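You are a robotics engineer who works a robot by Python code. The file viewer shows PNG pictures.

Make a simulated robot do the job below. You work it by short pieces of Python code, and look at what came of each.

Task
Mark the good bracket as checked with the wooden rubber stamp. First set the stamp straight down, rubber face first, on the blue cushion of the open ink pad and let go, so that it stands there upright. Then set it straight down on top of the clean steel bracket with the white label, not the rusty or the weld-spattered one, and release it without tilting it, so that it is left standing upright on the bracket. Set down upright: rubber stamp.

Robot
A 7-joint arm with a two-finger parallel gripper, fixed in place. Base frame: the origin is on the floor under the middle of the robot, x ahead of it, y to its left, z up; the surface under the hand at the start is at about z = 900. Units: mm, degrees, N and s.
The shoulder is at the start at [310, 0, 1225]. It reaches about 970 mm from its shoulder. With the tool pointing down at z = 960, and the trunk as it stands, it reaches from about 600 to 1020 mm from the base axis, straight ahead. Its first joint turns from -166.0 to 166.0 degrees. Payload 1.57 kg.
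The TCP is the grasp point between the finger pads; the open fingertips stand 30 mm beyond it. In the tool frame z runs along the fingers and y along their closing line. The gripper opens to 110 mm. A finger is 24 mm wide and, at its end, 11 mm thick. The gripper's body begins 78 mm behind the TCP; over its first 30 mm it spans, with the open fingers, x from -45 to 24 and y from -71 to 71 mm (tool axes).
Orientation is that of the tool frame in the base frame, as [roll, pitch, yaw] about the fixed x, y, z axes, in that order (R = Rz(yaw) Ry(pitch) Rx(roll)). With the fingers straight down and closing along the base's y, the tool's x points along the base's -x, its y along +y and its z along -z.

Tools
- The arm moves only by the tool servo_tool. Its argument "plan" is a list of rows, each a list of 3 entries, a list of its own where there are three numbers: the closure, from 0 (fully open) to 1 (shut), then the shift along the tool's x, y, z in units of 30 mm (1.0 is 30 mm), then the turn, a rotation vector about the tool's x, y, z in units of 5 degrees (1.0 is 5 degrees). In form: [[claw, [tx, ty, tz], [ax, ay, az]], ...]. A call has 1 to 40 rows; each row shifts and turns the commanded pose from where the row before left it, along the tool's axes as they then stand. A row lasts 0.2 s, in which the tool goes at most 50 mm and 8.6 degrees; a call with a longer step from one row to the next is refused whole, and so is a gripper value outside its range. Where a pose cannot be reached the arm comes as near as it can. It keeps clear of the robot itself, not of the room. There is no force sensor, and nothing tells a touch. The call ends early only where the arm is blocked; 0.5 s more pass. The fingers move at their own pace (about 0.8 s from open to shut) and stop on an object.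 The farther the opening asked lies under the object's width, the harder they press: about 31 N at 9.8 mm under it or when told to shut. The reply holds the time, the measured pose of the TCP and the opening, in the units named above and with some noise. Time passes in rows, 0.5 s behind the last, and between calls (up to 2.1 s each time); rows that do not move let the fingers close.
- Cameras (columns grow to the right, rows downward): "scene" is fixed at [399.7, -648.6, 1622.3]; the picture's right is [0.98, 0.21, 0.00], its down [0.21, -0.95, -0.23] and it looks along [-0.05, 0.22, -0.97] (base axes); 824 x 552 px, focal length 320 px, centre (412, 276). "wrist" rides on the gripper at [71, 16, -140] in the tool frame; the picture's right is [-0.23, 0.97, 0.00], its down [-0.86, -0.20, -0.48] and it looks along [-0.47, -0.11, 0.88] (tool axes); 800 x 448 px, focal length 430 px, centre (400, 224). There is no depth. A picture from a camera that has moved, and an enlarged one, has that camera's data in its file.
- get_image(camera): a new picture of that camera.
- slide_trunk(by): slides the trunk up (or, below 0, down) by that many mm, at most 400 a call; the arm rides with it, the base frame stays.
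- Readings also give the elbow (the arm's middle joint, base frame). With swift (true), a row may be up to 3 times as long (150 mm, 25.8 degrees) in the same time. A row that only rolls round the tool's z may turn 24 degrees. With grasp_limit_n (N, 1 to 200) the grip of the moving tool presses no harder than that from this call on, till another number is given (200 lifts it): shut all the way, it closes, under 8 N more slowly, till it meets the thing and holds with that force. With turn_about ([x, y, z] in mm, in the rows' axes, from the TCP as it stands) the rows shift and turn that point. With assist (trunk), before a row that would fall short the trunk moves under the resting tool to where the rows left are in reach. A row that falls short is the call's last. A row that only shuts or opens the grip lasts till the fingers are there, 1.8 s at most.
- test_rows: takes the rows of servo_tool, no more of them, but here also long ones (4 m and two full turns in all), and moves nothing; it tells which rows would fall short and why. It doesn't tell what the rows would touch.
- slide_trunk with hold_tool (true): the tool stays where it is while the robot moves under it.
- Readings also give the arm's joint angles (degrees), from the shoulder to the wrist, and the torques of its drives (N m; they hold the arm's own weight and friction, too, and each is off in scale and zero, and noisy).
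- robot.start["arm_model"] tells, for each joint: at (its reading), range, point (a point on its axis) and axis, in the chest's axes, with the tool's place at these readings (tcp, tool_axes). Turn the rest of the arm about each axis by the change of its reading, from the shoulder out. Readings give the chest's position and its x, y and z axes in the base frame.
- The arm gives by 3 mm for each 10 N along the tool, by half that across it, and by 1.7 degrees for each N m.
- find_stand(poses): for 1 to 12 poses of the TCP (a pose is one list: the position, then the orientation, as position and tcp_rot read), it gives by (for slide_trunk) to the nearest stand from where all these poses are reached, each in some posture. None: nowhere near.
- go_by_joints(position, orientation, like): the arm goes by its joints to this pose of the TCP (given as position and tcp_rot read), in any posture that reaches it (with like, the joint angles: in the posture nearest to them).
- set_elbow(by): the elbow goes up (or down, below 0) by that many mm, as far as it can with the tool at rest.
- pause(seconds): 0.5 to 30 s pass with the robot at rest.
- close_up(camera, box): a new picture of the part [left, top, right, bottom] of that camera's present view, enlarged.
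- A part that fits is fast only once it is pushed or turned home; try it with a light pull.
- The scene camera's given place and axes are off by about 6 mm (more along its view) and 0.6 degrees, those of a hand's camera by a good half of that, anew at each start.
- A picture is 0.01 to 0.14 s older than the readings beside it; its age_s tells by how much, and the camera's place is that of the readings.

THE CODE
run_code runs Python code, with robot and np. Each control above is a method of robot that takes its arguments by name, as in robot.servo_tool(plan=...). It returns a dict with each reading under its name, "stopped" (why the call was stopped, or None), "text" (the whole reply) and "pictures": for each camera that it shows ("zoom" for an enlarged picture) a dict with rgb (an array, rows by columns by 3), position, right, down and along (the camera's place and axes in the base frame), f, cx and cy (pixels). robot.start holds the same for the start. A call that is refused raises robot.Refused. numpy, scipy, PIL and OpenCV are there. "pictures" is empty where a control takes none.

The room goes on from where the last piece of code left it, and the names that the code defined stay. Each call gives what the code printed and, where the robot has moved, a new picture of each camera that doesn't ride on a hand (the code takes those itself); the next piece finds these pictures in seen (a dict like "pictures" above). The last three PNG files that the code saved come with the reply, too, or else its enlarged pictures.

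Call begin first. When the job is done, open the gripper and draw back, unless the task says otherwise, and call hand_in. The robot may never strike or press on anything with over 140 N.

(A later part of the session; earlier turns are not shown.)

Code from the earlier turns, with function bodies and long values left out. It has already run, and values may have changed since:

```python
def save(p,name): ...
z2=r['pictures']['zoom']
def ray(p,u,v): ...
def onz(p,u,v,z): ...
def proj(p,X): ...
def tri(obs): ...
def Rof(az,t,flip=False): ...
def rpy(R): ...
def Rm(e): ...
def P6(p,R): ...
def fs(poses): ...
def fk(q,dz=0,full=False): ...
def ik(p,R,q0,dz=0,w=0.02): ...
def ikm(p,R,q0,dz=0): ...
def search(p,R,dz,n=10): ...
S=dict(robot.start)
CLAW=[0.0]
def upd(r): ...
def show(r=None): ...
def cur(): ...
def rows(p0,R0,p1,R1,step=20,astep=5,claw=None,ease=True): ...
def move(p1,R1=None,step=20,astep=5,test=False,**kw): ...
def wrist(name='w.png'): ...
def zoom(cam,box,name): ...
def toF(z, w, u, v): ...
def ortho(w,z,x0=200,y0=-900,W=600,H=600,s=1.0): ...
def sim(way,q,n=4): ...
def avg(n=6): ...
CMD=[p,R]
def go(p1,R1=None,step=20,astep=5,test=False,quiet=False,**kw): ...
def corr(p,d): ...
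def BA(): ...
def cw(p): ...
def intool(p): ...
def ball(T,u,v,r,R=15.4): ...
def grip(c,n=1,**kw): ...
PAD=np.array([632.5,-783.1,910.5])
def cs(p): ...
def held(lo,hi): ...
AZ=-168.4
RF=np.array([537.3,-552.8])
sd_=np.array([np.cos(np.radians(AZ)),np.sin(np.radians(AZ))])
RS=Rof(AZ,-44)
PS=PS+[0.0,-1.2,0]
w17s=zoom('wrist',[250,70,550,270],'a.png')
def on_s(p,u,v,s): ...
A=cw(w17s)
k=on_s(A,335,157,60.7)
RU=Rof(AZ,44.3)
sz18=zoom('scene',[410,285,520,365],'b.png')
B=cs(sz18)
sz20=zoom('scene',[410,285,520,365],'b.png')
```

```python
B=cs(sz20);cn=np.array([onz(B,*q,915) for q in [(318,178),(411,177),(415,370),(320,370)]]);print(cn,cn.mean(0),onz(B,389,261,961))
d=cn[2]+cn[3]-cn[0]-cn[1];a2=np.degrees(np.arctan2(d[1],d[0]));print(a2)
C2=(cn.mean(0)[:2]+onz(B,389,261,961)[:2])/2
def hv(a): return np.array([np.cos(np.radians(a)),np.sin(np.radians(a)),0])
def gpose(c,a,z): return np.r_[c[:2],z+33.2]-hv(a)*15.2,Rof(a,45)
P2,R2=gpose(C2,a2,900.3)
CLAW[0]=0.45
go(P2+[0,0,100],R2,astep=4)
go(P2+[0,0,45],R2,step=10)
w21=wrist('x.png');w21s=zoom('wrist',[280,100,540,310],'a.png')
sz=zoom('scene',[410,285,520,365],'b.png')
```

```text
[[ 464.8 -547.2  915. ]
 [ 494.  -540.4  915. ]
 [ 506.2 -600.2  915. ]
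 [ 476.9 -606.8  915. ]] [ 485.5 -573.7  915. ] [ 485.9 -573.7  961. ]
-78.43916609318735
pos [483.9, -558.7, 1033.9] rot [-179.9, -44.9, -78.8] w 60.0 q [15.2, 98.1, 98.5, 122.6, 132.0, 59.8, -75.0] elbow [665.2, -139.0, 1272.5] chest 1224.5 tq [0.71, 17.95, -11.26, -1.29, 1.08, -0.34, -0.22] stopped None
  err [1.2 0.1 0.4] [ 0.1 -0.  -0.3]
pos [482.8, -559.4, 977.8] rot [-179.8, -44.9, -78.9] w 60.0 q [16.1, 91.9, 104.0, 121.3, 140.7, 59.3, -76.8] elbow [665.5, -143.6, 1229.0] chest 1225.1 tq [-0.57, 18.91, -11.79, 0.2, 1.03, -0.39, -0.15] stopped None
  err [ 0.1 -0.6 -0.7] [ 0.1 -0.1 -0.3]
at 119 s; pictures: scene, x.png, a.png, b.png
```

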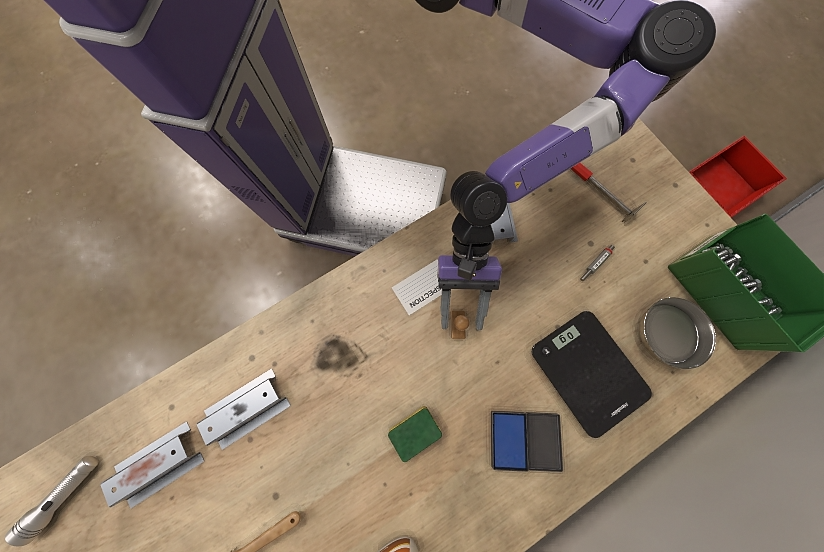

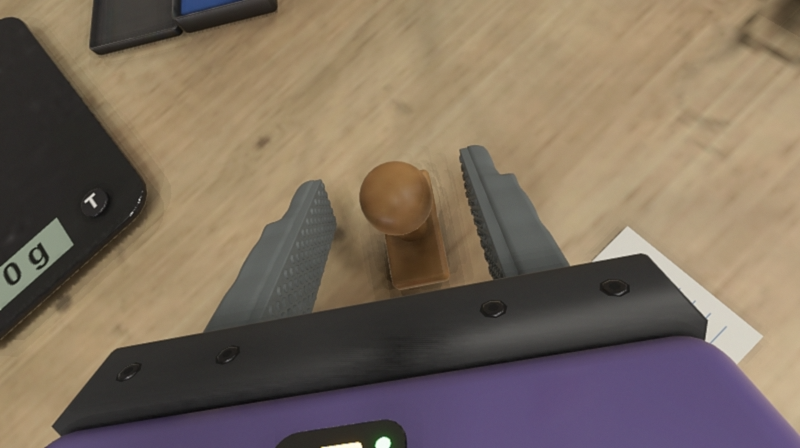

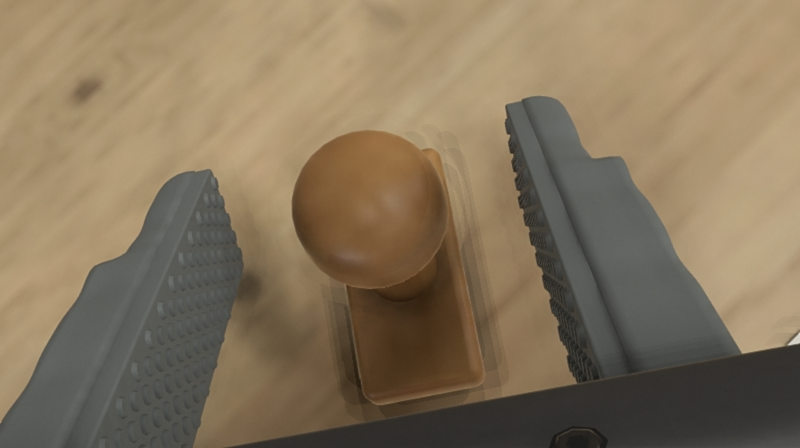

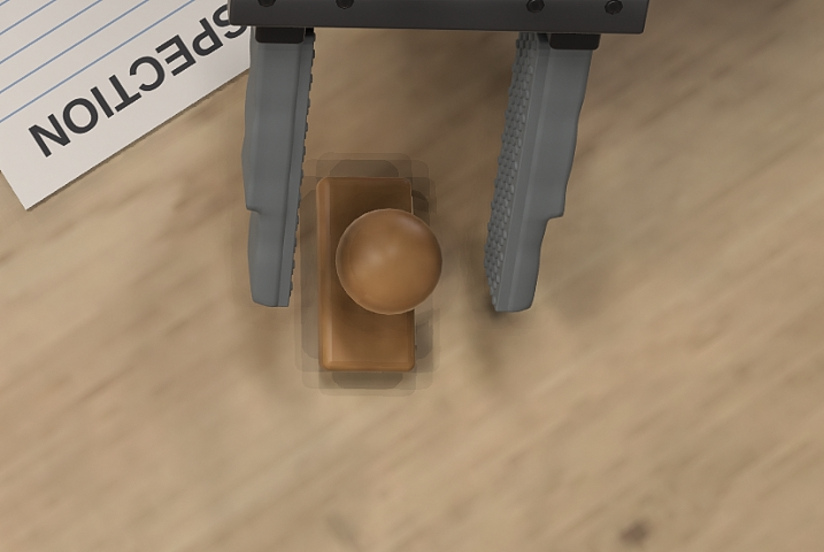

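```python
go(P2,R2,step=7)
grip(0.62,2)
w22s=zoom('wrist',[280,60,540,290],'a.png')
sz=zoom('scene',[420,295,500,355],'b.png')
```

```text
pos [482.9, -558.1, 933.7] rot [-179.8, -44.9, -78.9] w 60.0 q [16.5, 88.3, 108.2, 119.7, 146.6, 58.0, -78.5] elbow [663.9, -143.7, 1198.5] chest 1222.3 tq [-0.5, 18.77, -10.49, 0.11, 1.18, -0.34, -0.24] stopped None
  err [0.2 0.7 0.2] [ 0.1 -0.1 -0.3]
pos [482.8, -559.0, 933.6] rot [-179.3, -44.9, -78.7] w 42.3 q [17.0, 88.3, 108.1, 119.6, 146.6, 59.0, -78.8] elbow [664.4, -148.7, 1200.5] chest 1222.3 tq [0.71, 18.2, -10.94, 0.5, 1.08, -0.26, -0.27] stopped None
at 123 s; pictures: scene, a.png, b.png
```

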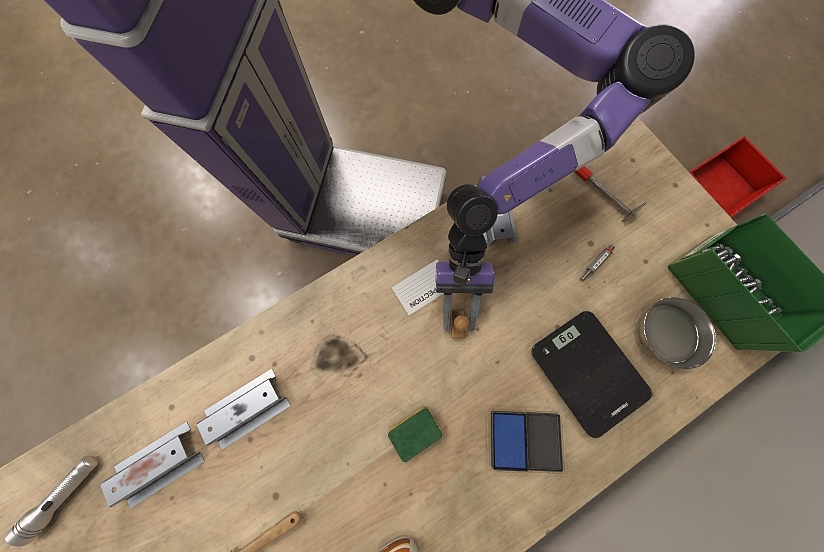

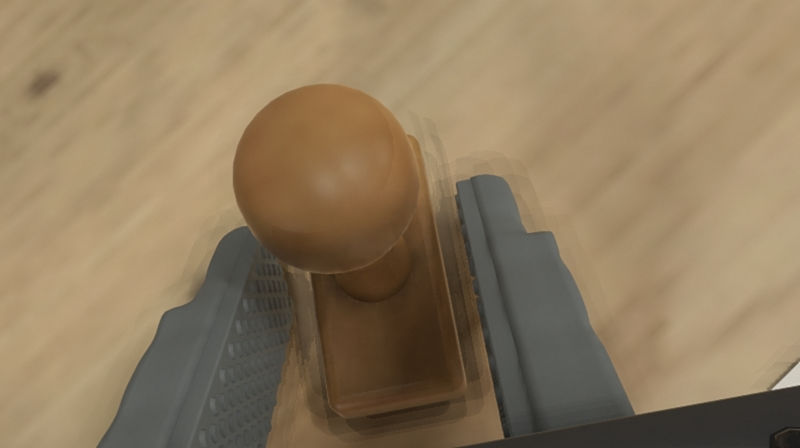

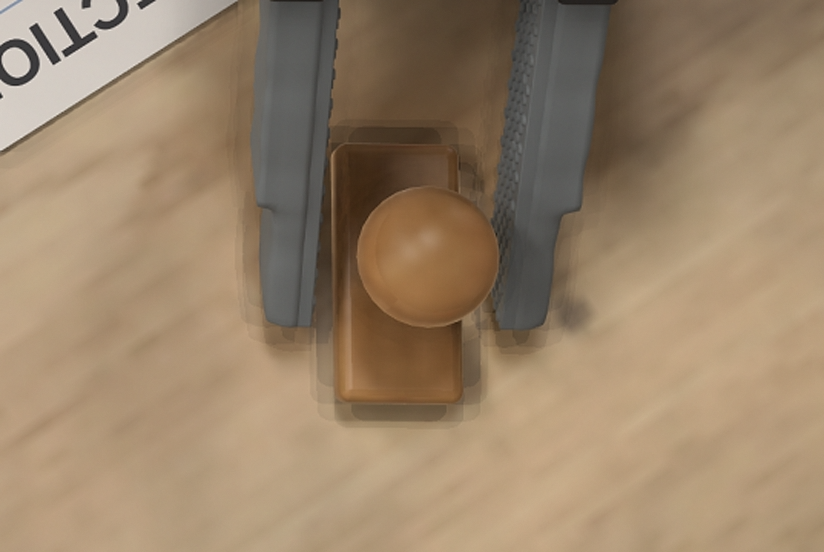

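```python
grip(1.0,4,grasp_limit_n=25);held(25,32);ZG=S['position'][2]
w23s=zoom('wrist',[280,60,540,290],'a.png')
go(P2+[0,0,4],R2,step=2);held(25,32)
upd(robot.pause(seconds=2));held(25,32)
go(P2+[35,-50,5],R2,step=10);held(25,32)
w24s=zoom('wrist',[280,60,540,290],'b.png')
```

```text
pos [484.0, -559.1, 933.4] rot [-179.4, -44.9, -78.5] w 29.0 q [16.9, 88.2, 108.0, 119.7, 146.5, 58.9, -78.7] elbow [666.3, -146.9, 1202.5] chest 1222.3 tq [0.55, 17.88, -10.61, 0.43, 0.78, -0.2, -0.17] stopped None
pos [483.5, -558.5, 936.2] rot [-179.4, -44.8, -78.5] w 29.0 q [16.9, 88.6, 107.7, 119.7, 145.9, 59.0, -78.5] elbow [664.7, -145.0, 1202.9] chest 1222.2 tq [-0.09, 19.06, -11.12, -0.06, 1.18, -0.3, -0.16] stopped None
  err [ 0.8  0.3 -1.3] [ 0.3 -0.4  0.4]
pos [517.6, -609.2, 938.2] rot [-179.5, -44.8, -78.7] w 29.0 q [20.1, 89.2, 107.2, 107.8, 140.7, 51.6, -72.1] elbow [656.1, -165.3, 1210.8] chest 1226.0 tq [0.09, 20.46, -11.43, -0.13, 1.12, -0.32, -0.27] stopped None
  err [-0.1 -0.4 -0.3] [ 0.3 -0.3  0.1]
at 129 s; pictures: scene, a.png, b.png
```

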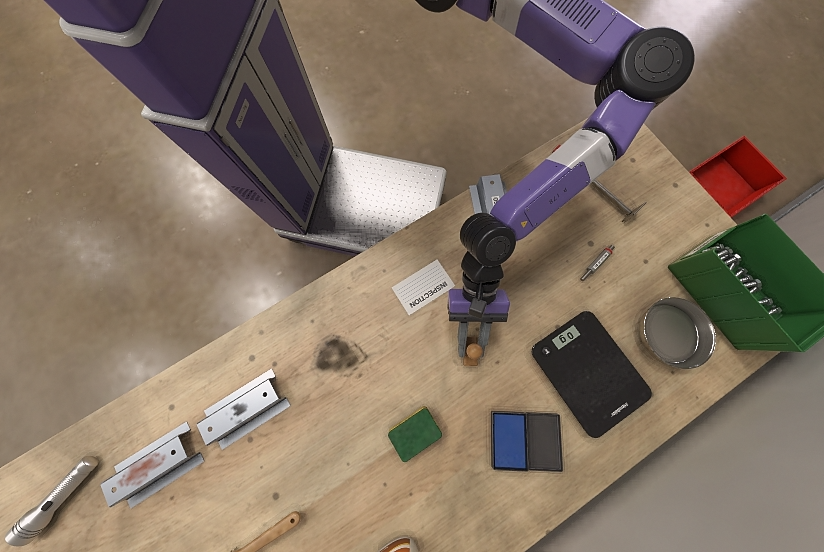

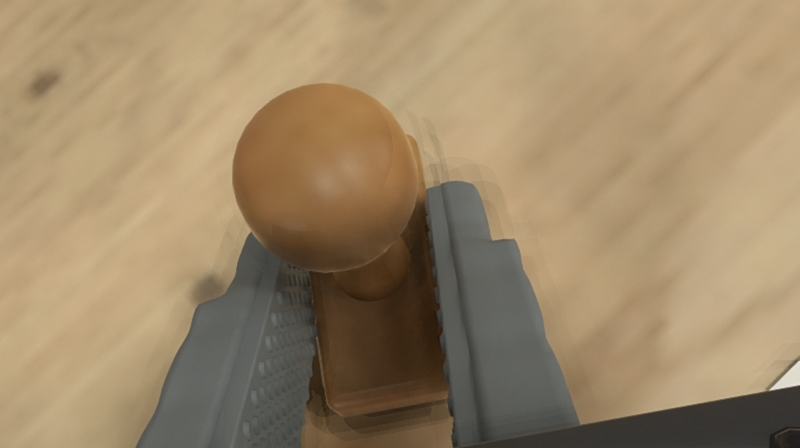

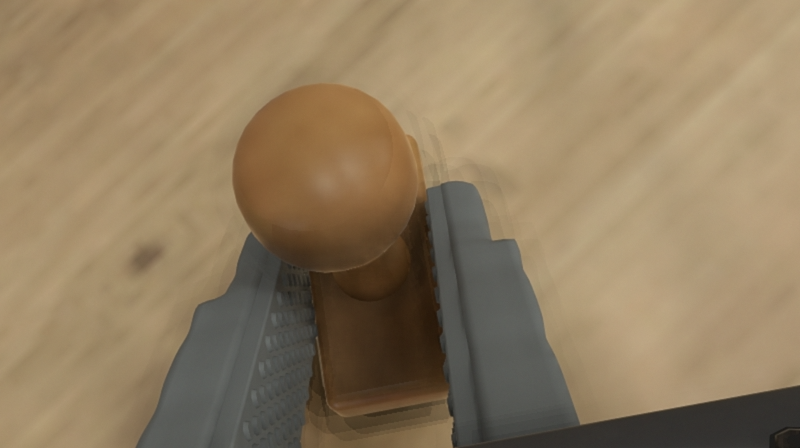

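```python
P3,R3=gpose(PAD,-79.4,910.5)
go(CMD[0]+[0,0,33],step=8);held(25,32)
go(P3+[0,0,28],R3,step=12);held(25,32)
go(P3+[0,0,8],R3,step=6);held(25,32)
w25=wrist('x.png');w25s=zoom('wrist',[280,60,540,290],'a.png')
sz25=zoom('scene',[470,395,580,485],'b.png')
```

```text
pos [518.2, -608.3, 971.1] rot [-179.4, -44.8, -78.7] w 29.0 q [19.7, 91.3, 105.5, 109.0, 137.9, 52.5, -71.3] elbow [656.1, -163.6, 1235.0] chest 1236.0 tq [-0.15, 20.34, -11.71, -0.32, 0.95, -0.53, -0.17] stopped None
  err [ 0.5  0.5 -0.4] [ 0.3 -0.4  0.2]
pos [630.9, -767.8, 970.2] rot [-179.5, -44.8, -79.6] w 29.0 q [38.9, 87.1, 104.3, 55.7, 103.6, 34.2, -26.7] elbow [582.9, -268.6, 1219.6] chest 1246.7 tq [-0.19, 27.13, -8.98, -2.08, 0.56, -1.08, -0.21] stopped None
  err [ 1.2  0.4 -1.5] [ 0.3 -0.3  0.2]
pos [630.8, -768.9, 951.0] rot [-179.5, -44.8, -79.6] w 29.0 q [39.4, 85.4, 104.8, 54.3, 104.3, 32.9, -26.4] elbow [581.5, -270.0, 1210.0] chest 1246.7 tq [0.36, 26.5, -9.42, -1.56, 0.54, -1.15, -0.28] stopped None
  err [ 1.1 -0.7 -0.7] [ 0.3 -0.3  0.2]
at 137 s; pictures: scene, x.png, a.png, b.png
```

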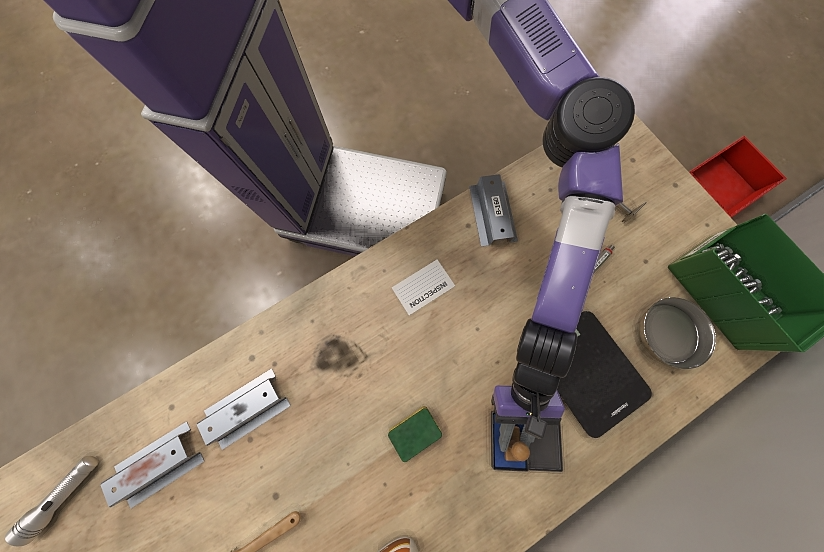

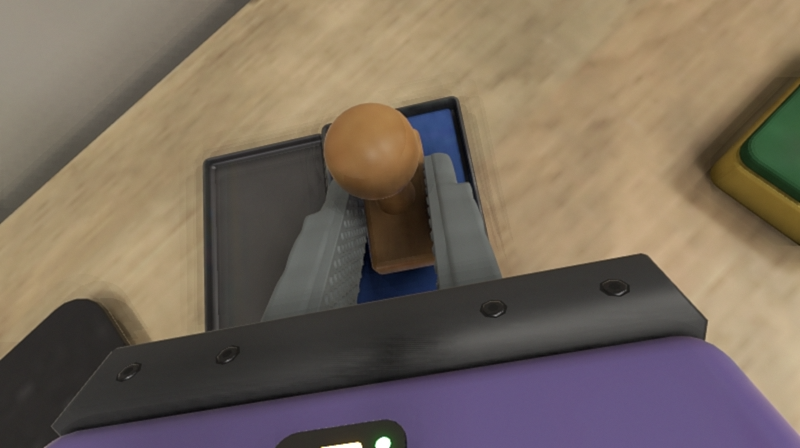

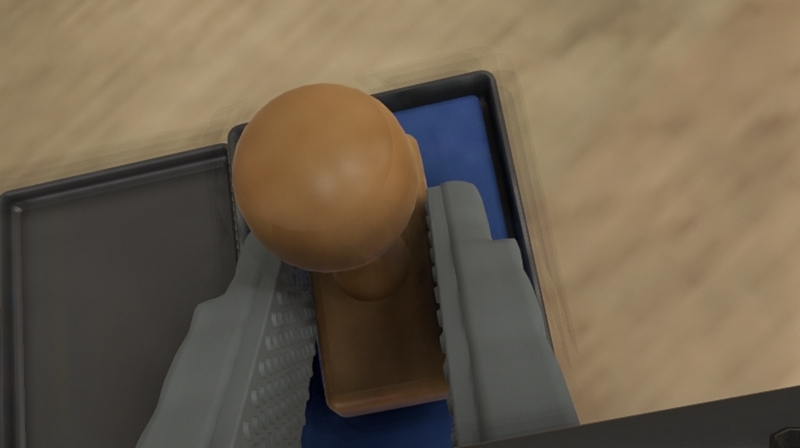

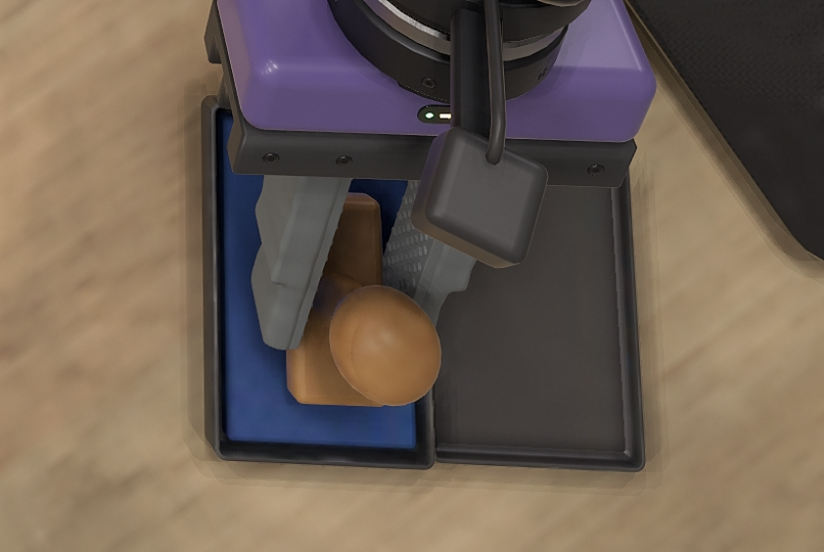

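```python
def jac_fz():
    q=np.array(S['joint angles'],float);J=[]
    for i in range(7):
        d=np.zeros(7);d[i]=0.1;J.append((fk(q+d)[0]-fk(q-d)[0])[2]/np.radians(0.2)/1000)
    return np.array(J)
with np.printoptions(precision=2):print('Nm per N up',-jac_fz())
def descend(P,R,hs,thr=0.35):
    base=None
    for h in hs:
        go(P+[0,0,h],R,step=2,quiet=True);held(25,32)
        t=np.array(S['joint torques']);base=t if base is None else base
        print(h,S['position'][2],S['joint torques'])
        J=-jac_fz();F=((t-base)[4:6]@J[4:6])/(J[4:6]@J[4:6]);print('   F~',round(F,1))
        if F>2.0:break
descend(P3,R3,[4,2.5,1.5,0.5,-0.5,-1.5])
w26s=zoom('wrist',[280,60,540,290],'a.png')
sz26=zoom('scene',[470,395,580,485],'b.png')
```

```text
Nm per N up [-0.   -0.73  0.39  0.06 -0.04  0.15  0.  ]
  err [-0.3 -0.6 -0.7] [ 0.2 -0.3  0.2]
4 947.0 [0.46, 26.57, -9.61, -1.22, 0.42, -1.06, -0.17]
   F~ 0.0
  err [-0.1 -0.6  0.7] [ 0.1 -0.3  0.1]
2.5 946.9 [0.18, 24.12, -8.35, -1.34, 0.37, -0.64, -0.1]
   F~ 2.6
at 138 s; pictures: scene, a.png, b.png
```

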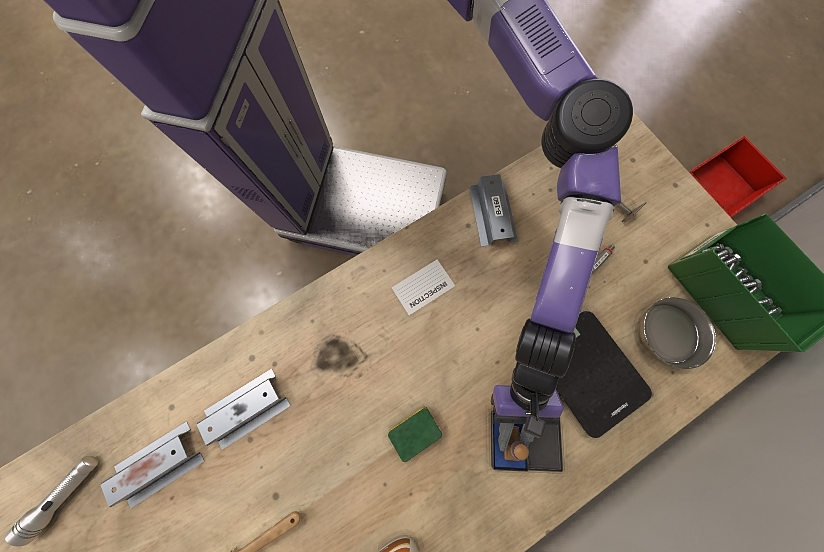

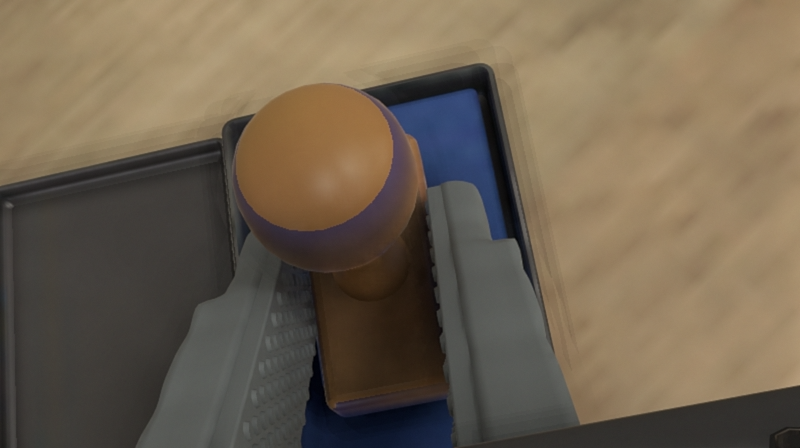

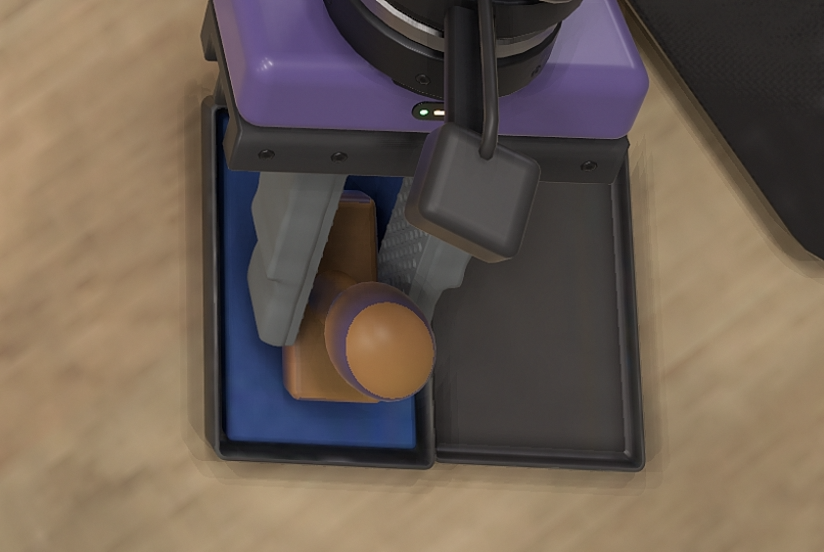

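```python
PP=CMD[0].copy()+[0,0,0.5]
go(PP,R3,step=2,quiet=True)
grip(0.58,3)
w27s=zoom('wrist',[280,60,540,290],'c.png')
go(PP-R3[:,2]*65,R3,step=8)
upd(robot.pause(seconds=2.5))
w28=wrist('x.png');w28s=zoom('wrist',[280,40,540,270],'a.png')
sz28=zoom('scene',[470,395,580,485],'b.png')
```

```text
err [-0.1 -0.6  0.3] [ 0.1 -0.3  0.1]
pos [629.4, -768.4, 947.4] rot [-179.7, -44.8, -79.5] w 45.9 q [39.5, 84.9, 104.8, 53.8, 104.3, 32.5, -26.1] elbow [578.6, -268.7, 1204.1] chest 1246.7 tq [0.55, 27.18, -9.38, -2.27, 0.44, -1.03, -0.15] stopped None
pos [622.1, -723.9, 991.7] rot [-179.6, -44.9, -79.5] w 45.9 q [30.4, 91.0, 105.2, 72.5, 112.0, 36.6, -39.2] elbow [622.5, -223.6, 1242.3] chest 1246.7 tq [0.36, 24.91, -10.75, -2.13, 0.57, -0.78, -0.18] stopped None
  err [ 0.9 -0.9 -1. ] [ 0.2 -0.3  0.2]
at 144 s; pictures: scene, x.png, a.png, b.png
```

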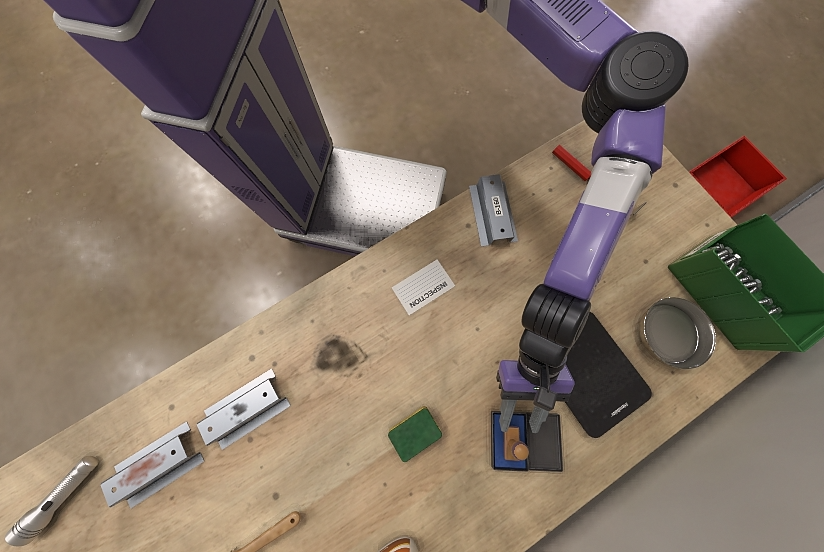

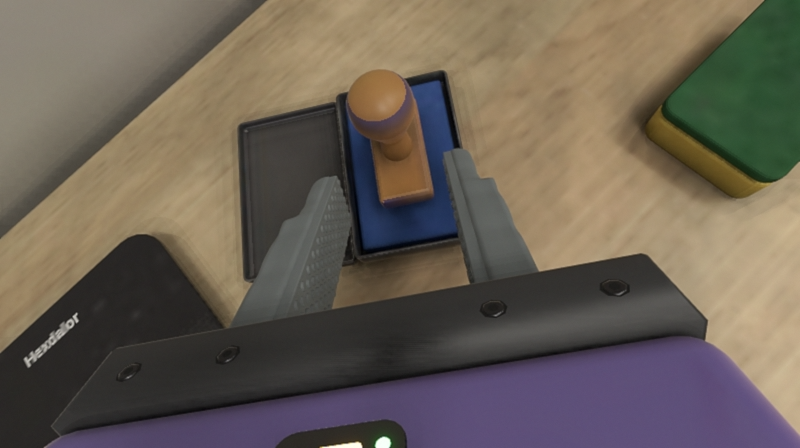

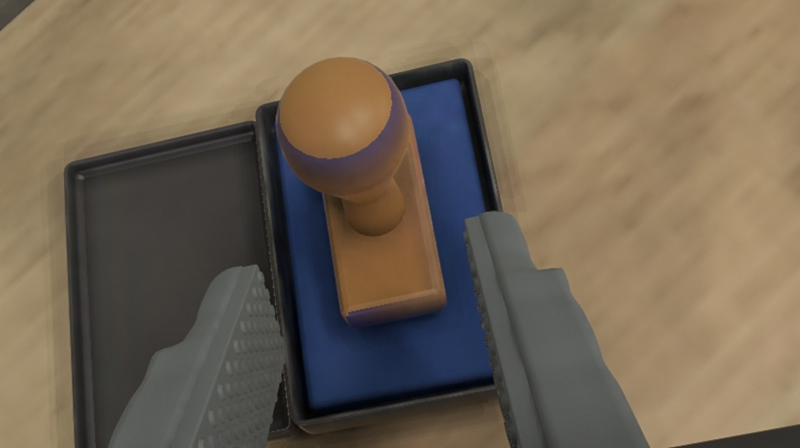

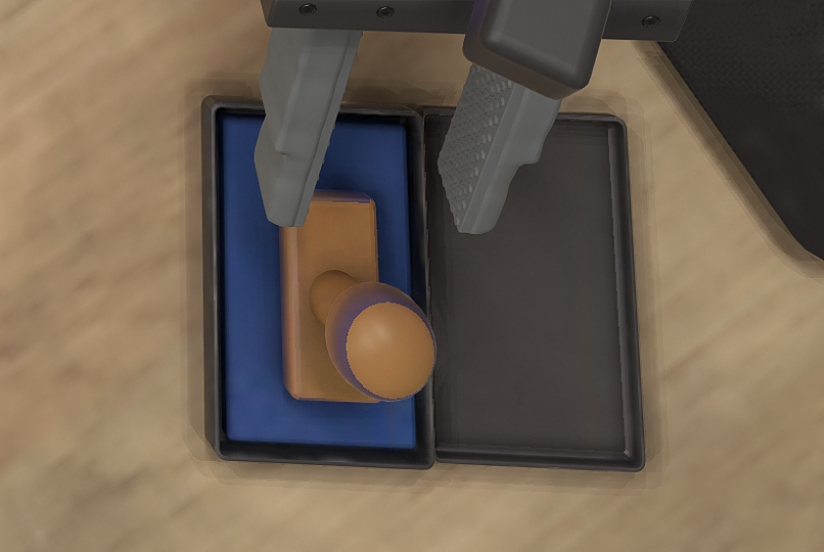

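```python
go(PP,R3,step=7)
w29s=zoom('wrist',[280,60,540,290],'c.png')
grip(1.0,4,grasp_limit_n=25);held(25,32);ZG2=S['position'][2]
go(PP+[0,0,5],R3,step=2);held(25,32)
go(PP+[0,0,25],R3,step=6);held(25,32)
w30s=zoom('wrist',[280,60,540,290],'a.png')
sz30=zoom('scene',[470,395,580,485],'b.png')
```

```text
pos [630.0, -767.7, 946.8] rot [-179.7, -44.8, -79.5] w 45.9 q [39.5, 84.6, 104.2, 53.8, 104.9, 32.8, -26.1] elbow [578.2, -269.7, 1203.4] chest 1246.7 tq [0.05, 26.65, -8.87, -1.2, 0.52, -1.09, -0.17] stopped None
  err [0.3 0.5 0.1] [ 0.2 -0.2  0.1]
pos [630.7, -768.3, 946.9] rot [-179.8, -44.7, -79.4] w 29.0 q [39.5, 84.6, 104.1, 53.7, 104.4, 33.0, -25.6] elbow [578.2, -269.7, 1203.4] chest 1246.7 tq [0.03, 26.91, -9.32, -1.56, 0.46, -1.08, -0.17] stopped None
pos [630.4, -768.6, 951.6] rot [-179.8, -44.7, -79.4] w 29.0 q [39.5, 85.0, 103.9, 53.8, 104.2, 33.3, -25.5] elbow [580.0, -271.5, 1203.0] chest 1246.7 tq [-0.03, 26.67, -9.61, -1.65, 0.38, -0.99, -0.2] stopped None
  err [ 0.7 -0.4 -0.1] [ 0.3 -0.1  0.1]
pos [630.2, -768.5, 970.5] rot [-179.8, -44.5, -79.5] w 29.0 q [38.9, 86.7, 103.3, 55.3, 103.6, 34.9, -25.8] elbow [584.9, -266.3, 1219.8] chest 1246.7 tq [0.08, 26.83, -9.52, -1.56, 0.36, -1.02, -0.14] stopped None
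  err [ 0.5 -0.3 -1.2] [ 0.5 -0.   0. ]
at 151 s; pictures: scene, c.png, a.png, b.png
```

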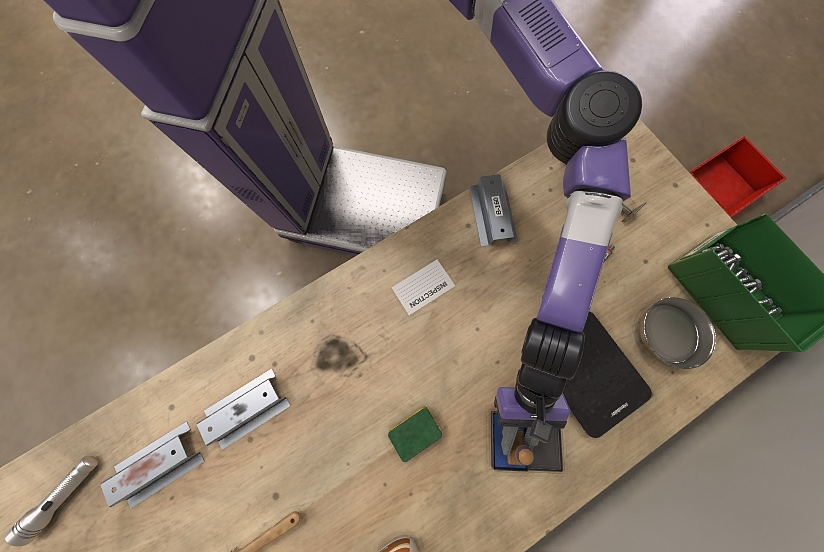

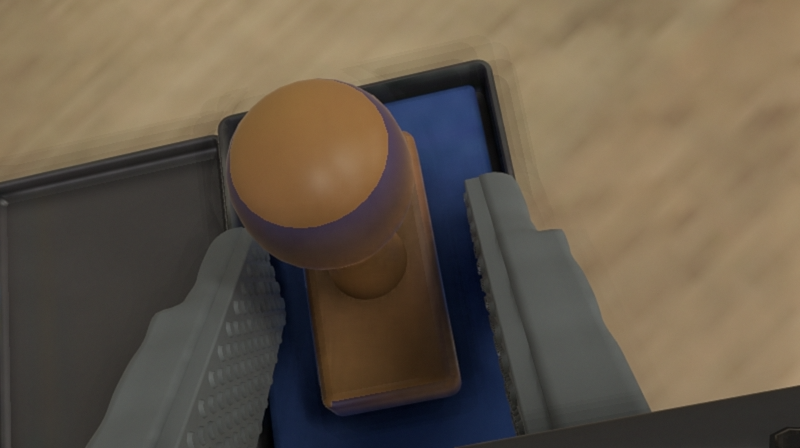

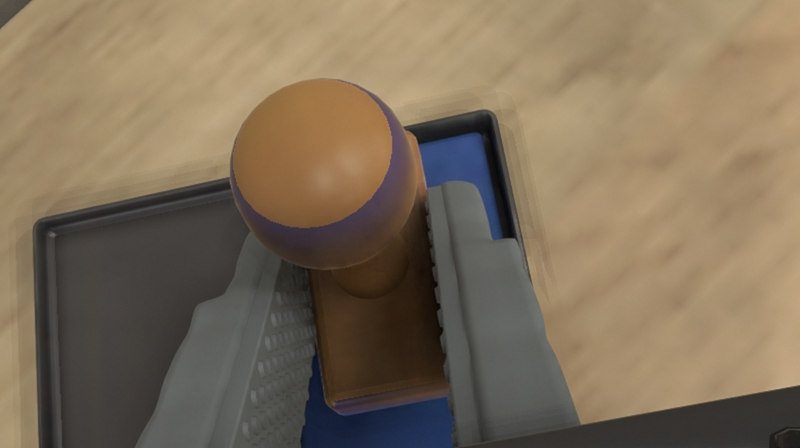

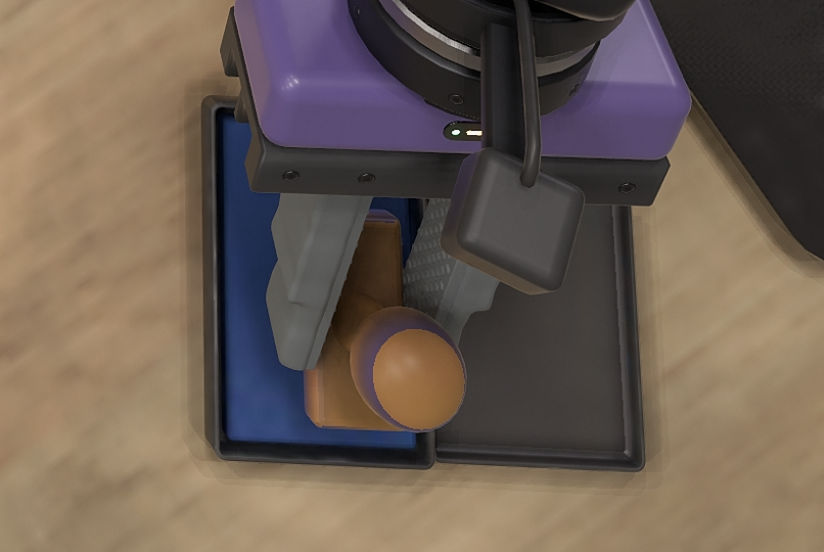

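```python
go([570,-600,975],Rof(-100,45),step=13,astep=2.5);held(25,32)
go([545,-490,975],Rof(-135,45),step=12,astep=3);held(25,32)
r=upd(robot.slide_trunk(by=float(1345-S['chest position'][2]),hold_tool=True));show(r);held(25,32)
print(cur()[0]-CMD[0])
go([535,-430,990],Rof(-190,45),step=12,astep=3);held(25,32)
w31s=zoom('wrist',[280,60,540,290],'a.png')
BR=np.array([520.0,-288.7,939.0]);P4,R4=gpose(BR,110.7,939.0)
go(P4+[0,0,30],R4,step=12,astep=3,test=True)
```

```text
pos [569.6, -599.6, 975.6] rot [-179.5, -44.6, -100.1] w 29.0 q [11.7, 90.7, 105.8, 98.9, 107.4, 31.1, -21.0] elbow [676.5, -111.1, 1240.4] chest 1246.2 tq [0.45, 21.7, -11.39, -1.04, 0.33, -1.04, -0.12] stopped None
  err [-0.4  0.4  0.6] [ 0.3 -0.4  0.3]
pos [544.3, -490.0, 977.3] rot [-179.7, -44.6, -135.2] w 29.0 q [-0.9, 83.6, 98.5, 100.5, 66.1, 48.3, 48.6] elbow [689.1, -32.1, 1200.0] chest 1244.4 tq [0.57, 19.92, -11.77, -0.03, -0.47, -0.75, -0.16] stopped None
  err [-0.7  0.   2.3] [ 0.1 -0.4  0. ]
pos [544.3, -491.4, 975.3] rot [-179.7, -44.6, -135.1] w 29.0 q [0.5, 74.7, 105.0, 93.8, 70.2, 44.4, 55.9] elbow [674.8, -39.9, 1237.6] chest 1347.7 tq [0.26, 19.64, -11.3, 1.86, -0.36, -0.82, -0.23] stopped None
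[-0.7 -1.4  0.3]
pos [535.3, -430.4, 991.1] rot [179.7, -44.8, 170.3] w 29.0 q [15.1, 75.0, 98.2, 70.6, 58.1, 89.4, 107.0] elbow [654.6, -129.5, 1245.7] chest 1347.8 tq [0.0, 22.22, -9.95, 0.75, -0.7, 0.06, -0.23] stopped None
  err [ 0.3 -0.4  1.1] [ 0.2 -0.2  0.1]
every row is in reach
at 165 s; pictures: scene, a.png
```

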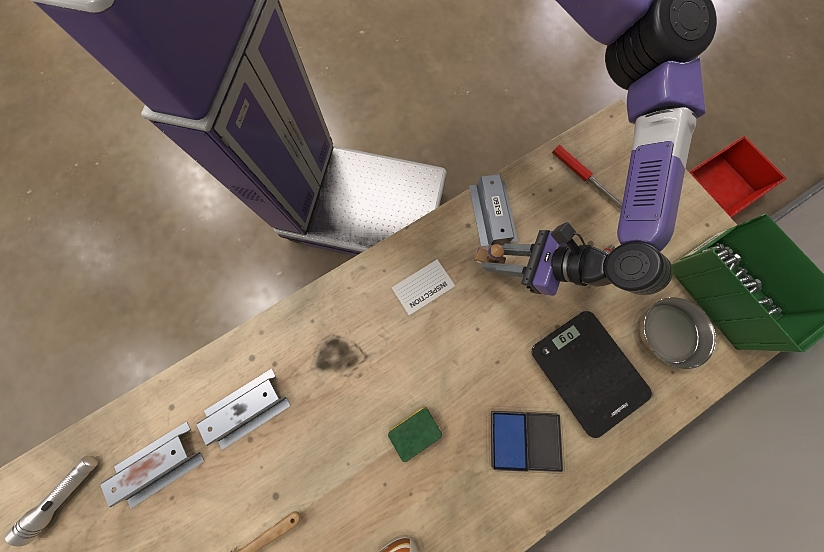

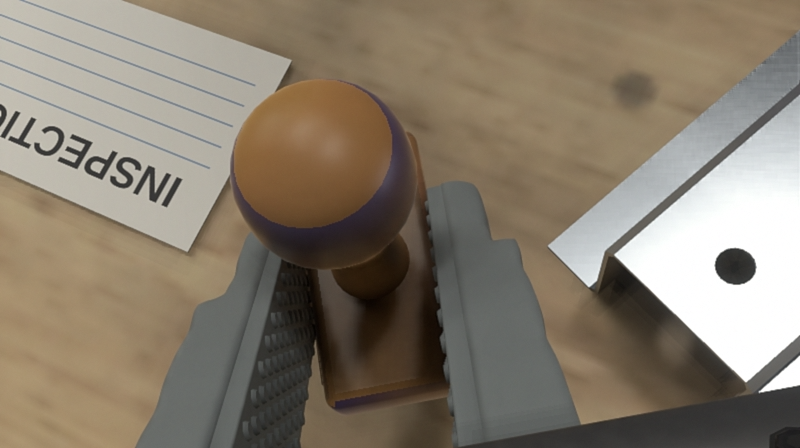

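```python
go(CMD[0]+[0,0,12],step=6,quiet=True)
go(P4+[0,0,30],R4,step=12,astep=3);held(25,32)
go(P4+[0,0,10],R4,step=6);held(25,32)
w32=wrist('x.png');w32s=zoom('wrist',[260,20,540,300],'a.png')
sz32=zoom('scene',[450,160,550,260],'b.png')
```

```text
err [ 0.3 -0.5  0.2] [-0.  -0.1  0.2]
pos [525.4, -301.5, 1002.4] rot [179.8, -45.0, 110.7] w 29.0 q [19.0, 86.1, 112.4, 89.6, 65.8, 103.2, 141.6] elbow [660.6, -157.7, 1306.2] chest 1347.2 tq [0.37, 20.6, -8.77, -0.77, -0.41, 0.81, -0.1] stopped None
  err [0.  1.4 0.2] [ 0.  -0.1 -0.1]
pos [525.5, -303.2, 984.5] rot [179.8, -45.1, 110.7] w 29.0 q [19.6, 84.4, 113.4, 88.0, 67.3, 102.3, 142.4] elbow [655.7, -164.1, 1294.6] chest 1347.2 tq [-0.02, 21.29, -9.77, 0.51, -0.39, 0.62, -0.21] stopped None
  err [ 0.1 -0.3  2.3] [ 0.1 -0.1 -0.1]
at 172 s; pictures: scene, x.png, a.png, b.png
```

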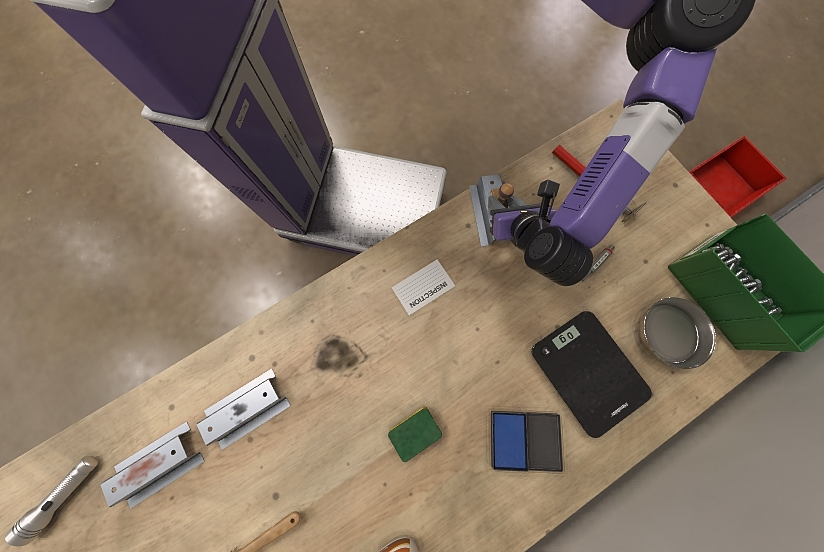

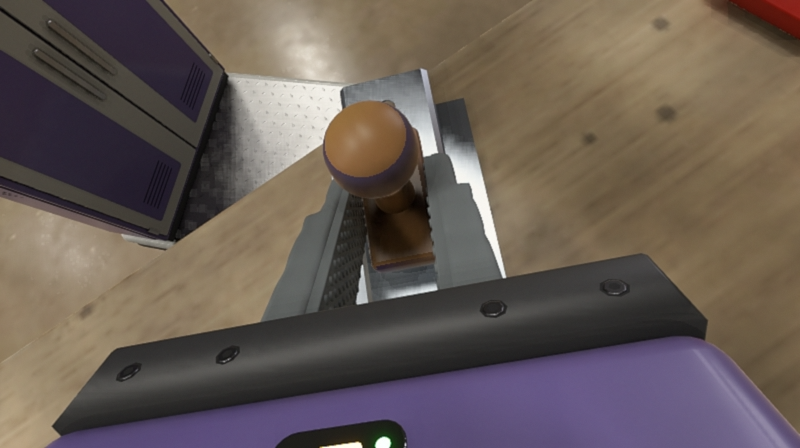

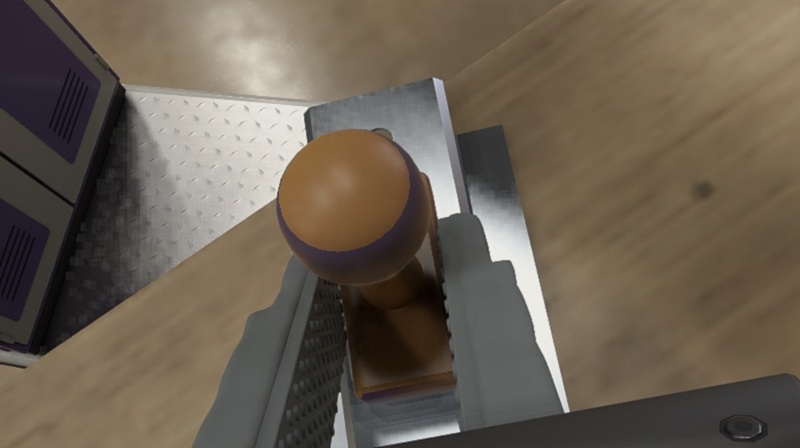

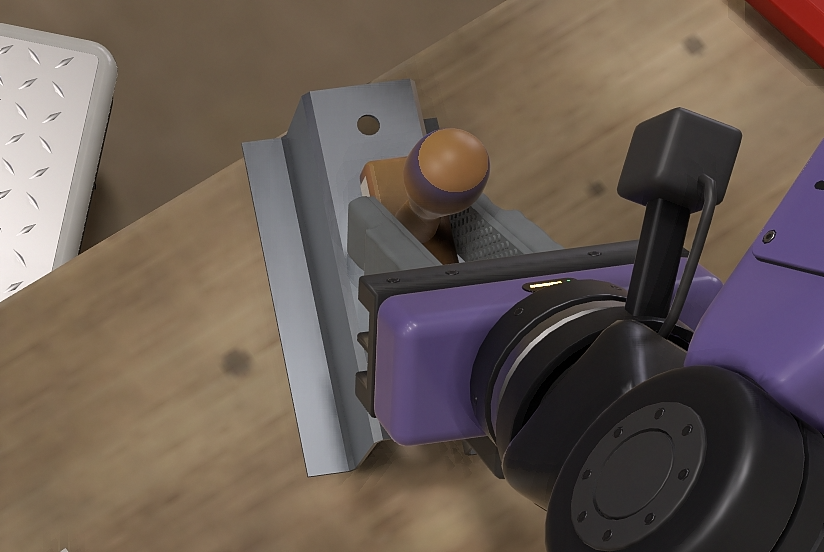

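```python
B=cs(sz32);k=onz(B,447,173,1011.5);print('knob',k,'bracket',(onz(B,368.5,125,940)+onz(cs(z2),426,389,940))/2)
A=cw(w32s)
for q in [(433,79),(461,205),(311,109),(314,138),(381,138)]:
    X=onz(A,*q,940);print(q,X,'lateral',round((X-cur()[0])@R4[:,1],1))
with np.printoptions(precision=2):print('Nm per N up',-jac_fz())
def descend(P,R,hs):
    T=[]
    for h in hs:
        go(P+[0,0,h],R,step=2,quiet=True);held(25,32)
        t=np.array(S['joint torques']);base=np.mean(T,0) if T else t
        J=-jac_fz();sg=np.array([.5,.5,.4,.5,.07,.07,.05]);F=((t-base)/sg)@(J/sg)/((J/sg)@(J/sg));T.append(t)
        print(h,S['position'][2],S['joint torques'],'F~',round(F,1))
        if F>1.8:break
if np.linalg.norm(k[:2]-BR[:2])<4: descend(P4,R4,[7,5.5,4,3,2,1,0,-1,-2,-3])
w33s=zoom('wrist',[260,20,540,300],'a.png')
sz33=zoom('scene',[450,160,550,260],'b.png')
```

```text
knob [ 520.7 -289.5 1011.5] bracket [ 520.  -289.2  940. ]
(433, 79) [ 512.8 -207.   940. ] lateral 22.1
(461, 205) [ 530.2 -251.4  940. ] lateral 22.7
(311, 109) [ 473.  -222.4  940. ] lateral -20.5
(314, 138) [ 476.7 -233.2  940. ] lateral -20.9
(381, 138) [ 499.7 -230.8  940. ] lateral 1.5
Nm per N up [-0.   -0.3   0.21 -0.05  0.1  -0.14  0.  ]
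  err [ 0.1 -0.4  2. ] [ 0.1 -0.1 -0.1]
7 981.2 [0.91, 20.38, -8.99, -0.83, -0.33, 0.64, -0.2] F~ 0.0
  err [0.5 0.  1.8] [ 0.1 -0.1 -0.1]
5.5 979.5 [0.51, 20.96, -9.67, -0.33, -0.37, 0.67, -0.15] F~ -0.5
  err [-0.8  0.1  1.3] [ 0.1 -0.1 -0.1]
4 977.5 [-0.02, 20.8, -9.27, -0.12, -0.28, 0.66, -0.24] F~ 0.2
  err [-0.3 -0.3  1.8] [ 0.1 -0.1 -0.1]
3 977.0 [0.88, 20.71, -9.2, 0.23, -0.38, 0.66, -0.16] F~ -0.2
  err [0.9 0.5 2. ] [ 0.1 -0.1 -0.1]
2 976.2 [0.03, 21.14, -9.28, -0.24, -0.43, 0.73, -0.14] F~ -0.7
  err [ 0.8 -0.9  0. ] [ 0.1 -0.1 -0.1]
1 973.2 [0.35, 21.44, -9.31, 0.34, -0.41, 0.67, -0.22] F~ -0.3
  err [0.6 0.  1.5] [ 0.1 -0.1 -0.1]
0 973.7 [0.11, 20.88, -9.27, -0.17, -0.45, 0.69, -0.21] F~ -0.3
  err [-0.3 -0.3  1.4] [ 0.1 -0.1 -0.1]
-1 972.6 [0.36, 21.1, -9.22, -0.38, -0.39, 0.81, -0.17] F~ -0.6
  err [-0.7 -0.1  2.2] [ 0.   0.  -0.2]
-2 972.4 [-0.9, 20.08, -8.19, -1.48, 0.39, 0.36, -0.21] F~ 4.2
at 177 s; pictures: scene, a.png, b.png
```

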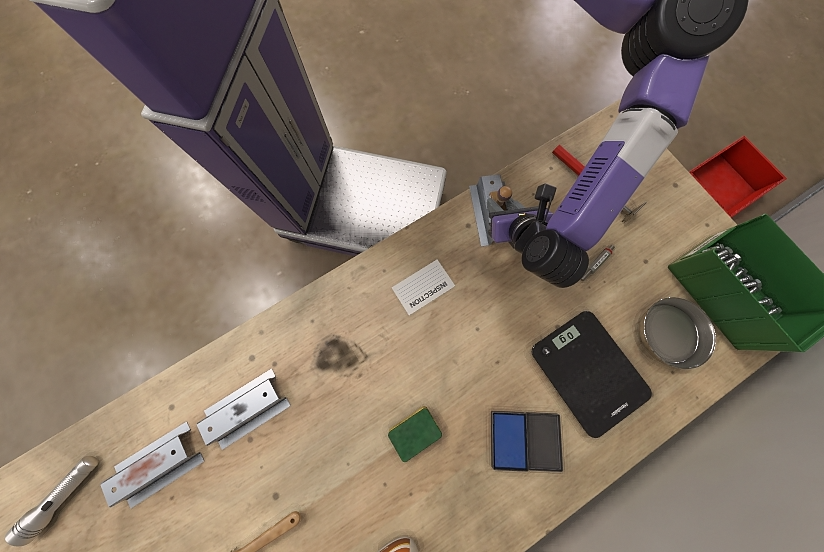

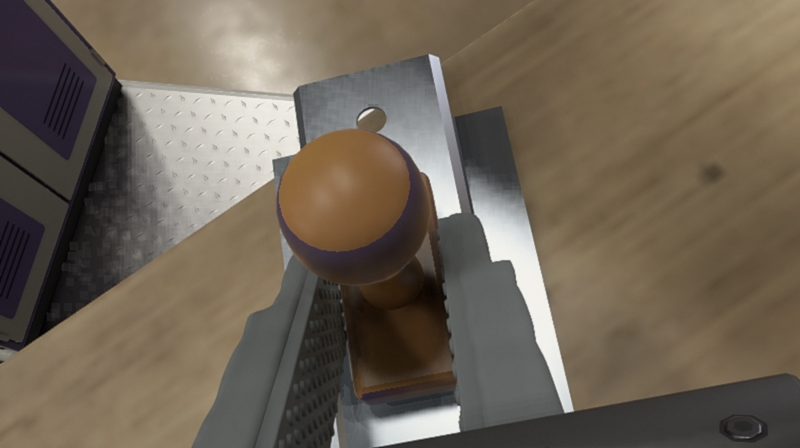

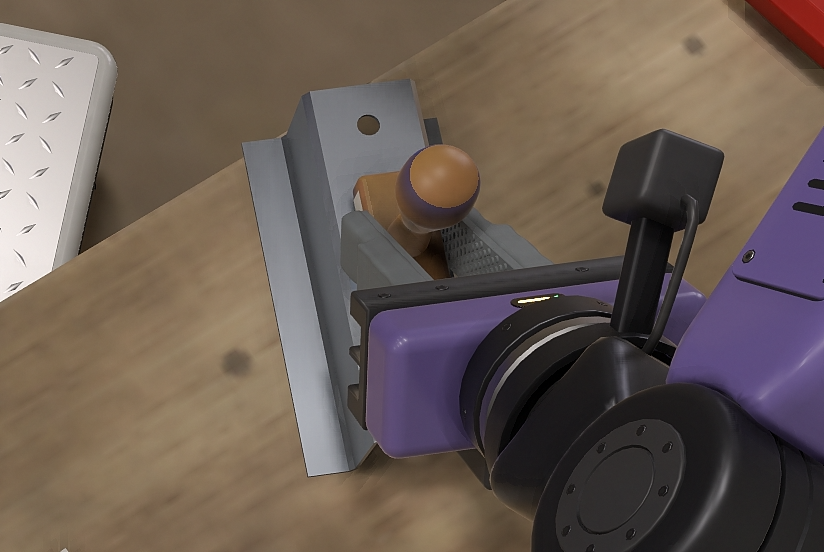

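```python
go(CMD[0]+[0,0,0.4],step=2,quiet=True)
grip(0.55,3)
grip(0.35,2)
w34s=zoom('wrist',[260,20,540,300],'c.png')
go(CMD[0]-R4[:,2]*80,step=8)
w35s=zoom('wrist',[260,0,540,280],'a.png')
sz35=zoom('scene',[450,160,550,260],'b.png')
```

```text
err [0.1 0.1 2.2] [ 0.  -0.1 -0.1]
pos [525.9, -302.4, 972.5] rot [179.8, -45.0, 110.7] w 48.8 q [19.9, 83.3, 114.0, 87.0, 68.3, 101.8, 143.0] elbow [653.2, -160.2, 1286.0] chest 1347.2 tq [0.27, 21.17, -9.07, -0.14, -0.42, 0.68, -0.2] stopped None
pos [526.7, -301.8, 971.6] rot [179.5, -45.1, 111.0] w 70.9 q [20.0, 83.3, 114.1, 87.0, 68.4, 101.8, 142.8] elbow [651.8, -164.3, 1287.7] chest 1347.3 tq [0.34, 20.88, -9.21, 0.02, -0.39, 0.66, -0.14] stopped None
pos [544.6, -356.2, 1028.6] rot [179.5, -45.1, 110.9] w 70.9 q [26.7, 90.5, 113.8, 77.3, 60.5, 105.6, 148.3] elbow [635.1, -203.5, 1333.2] chest 1343.2 tq [0.51, 23.25, -9.06, -1.46, -0.29, 0.83, -0.16] stopped None
  err [-0.8 -0.4  1.4] [ 0.2 -0.3 -0.2]
at 182 s; pictures: scene, c.png, a.png, b.png
```

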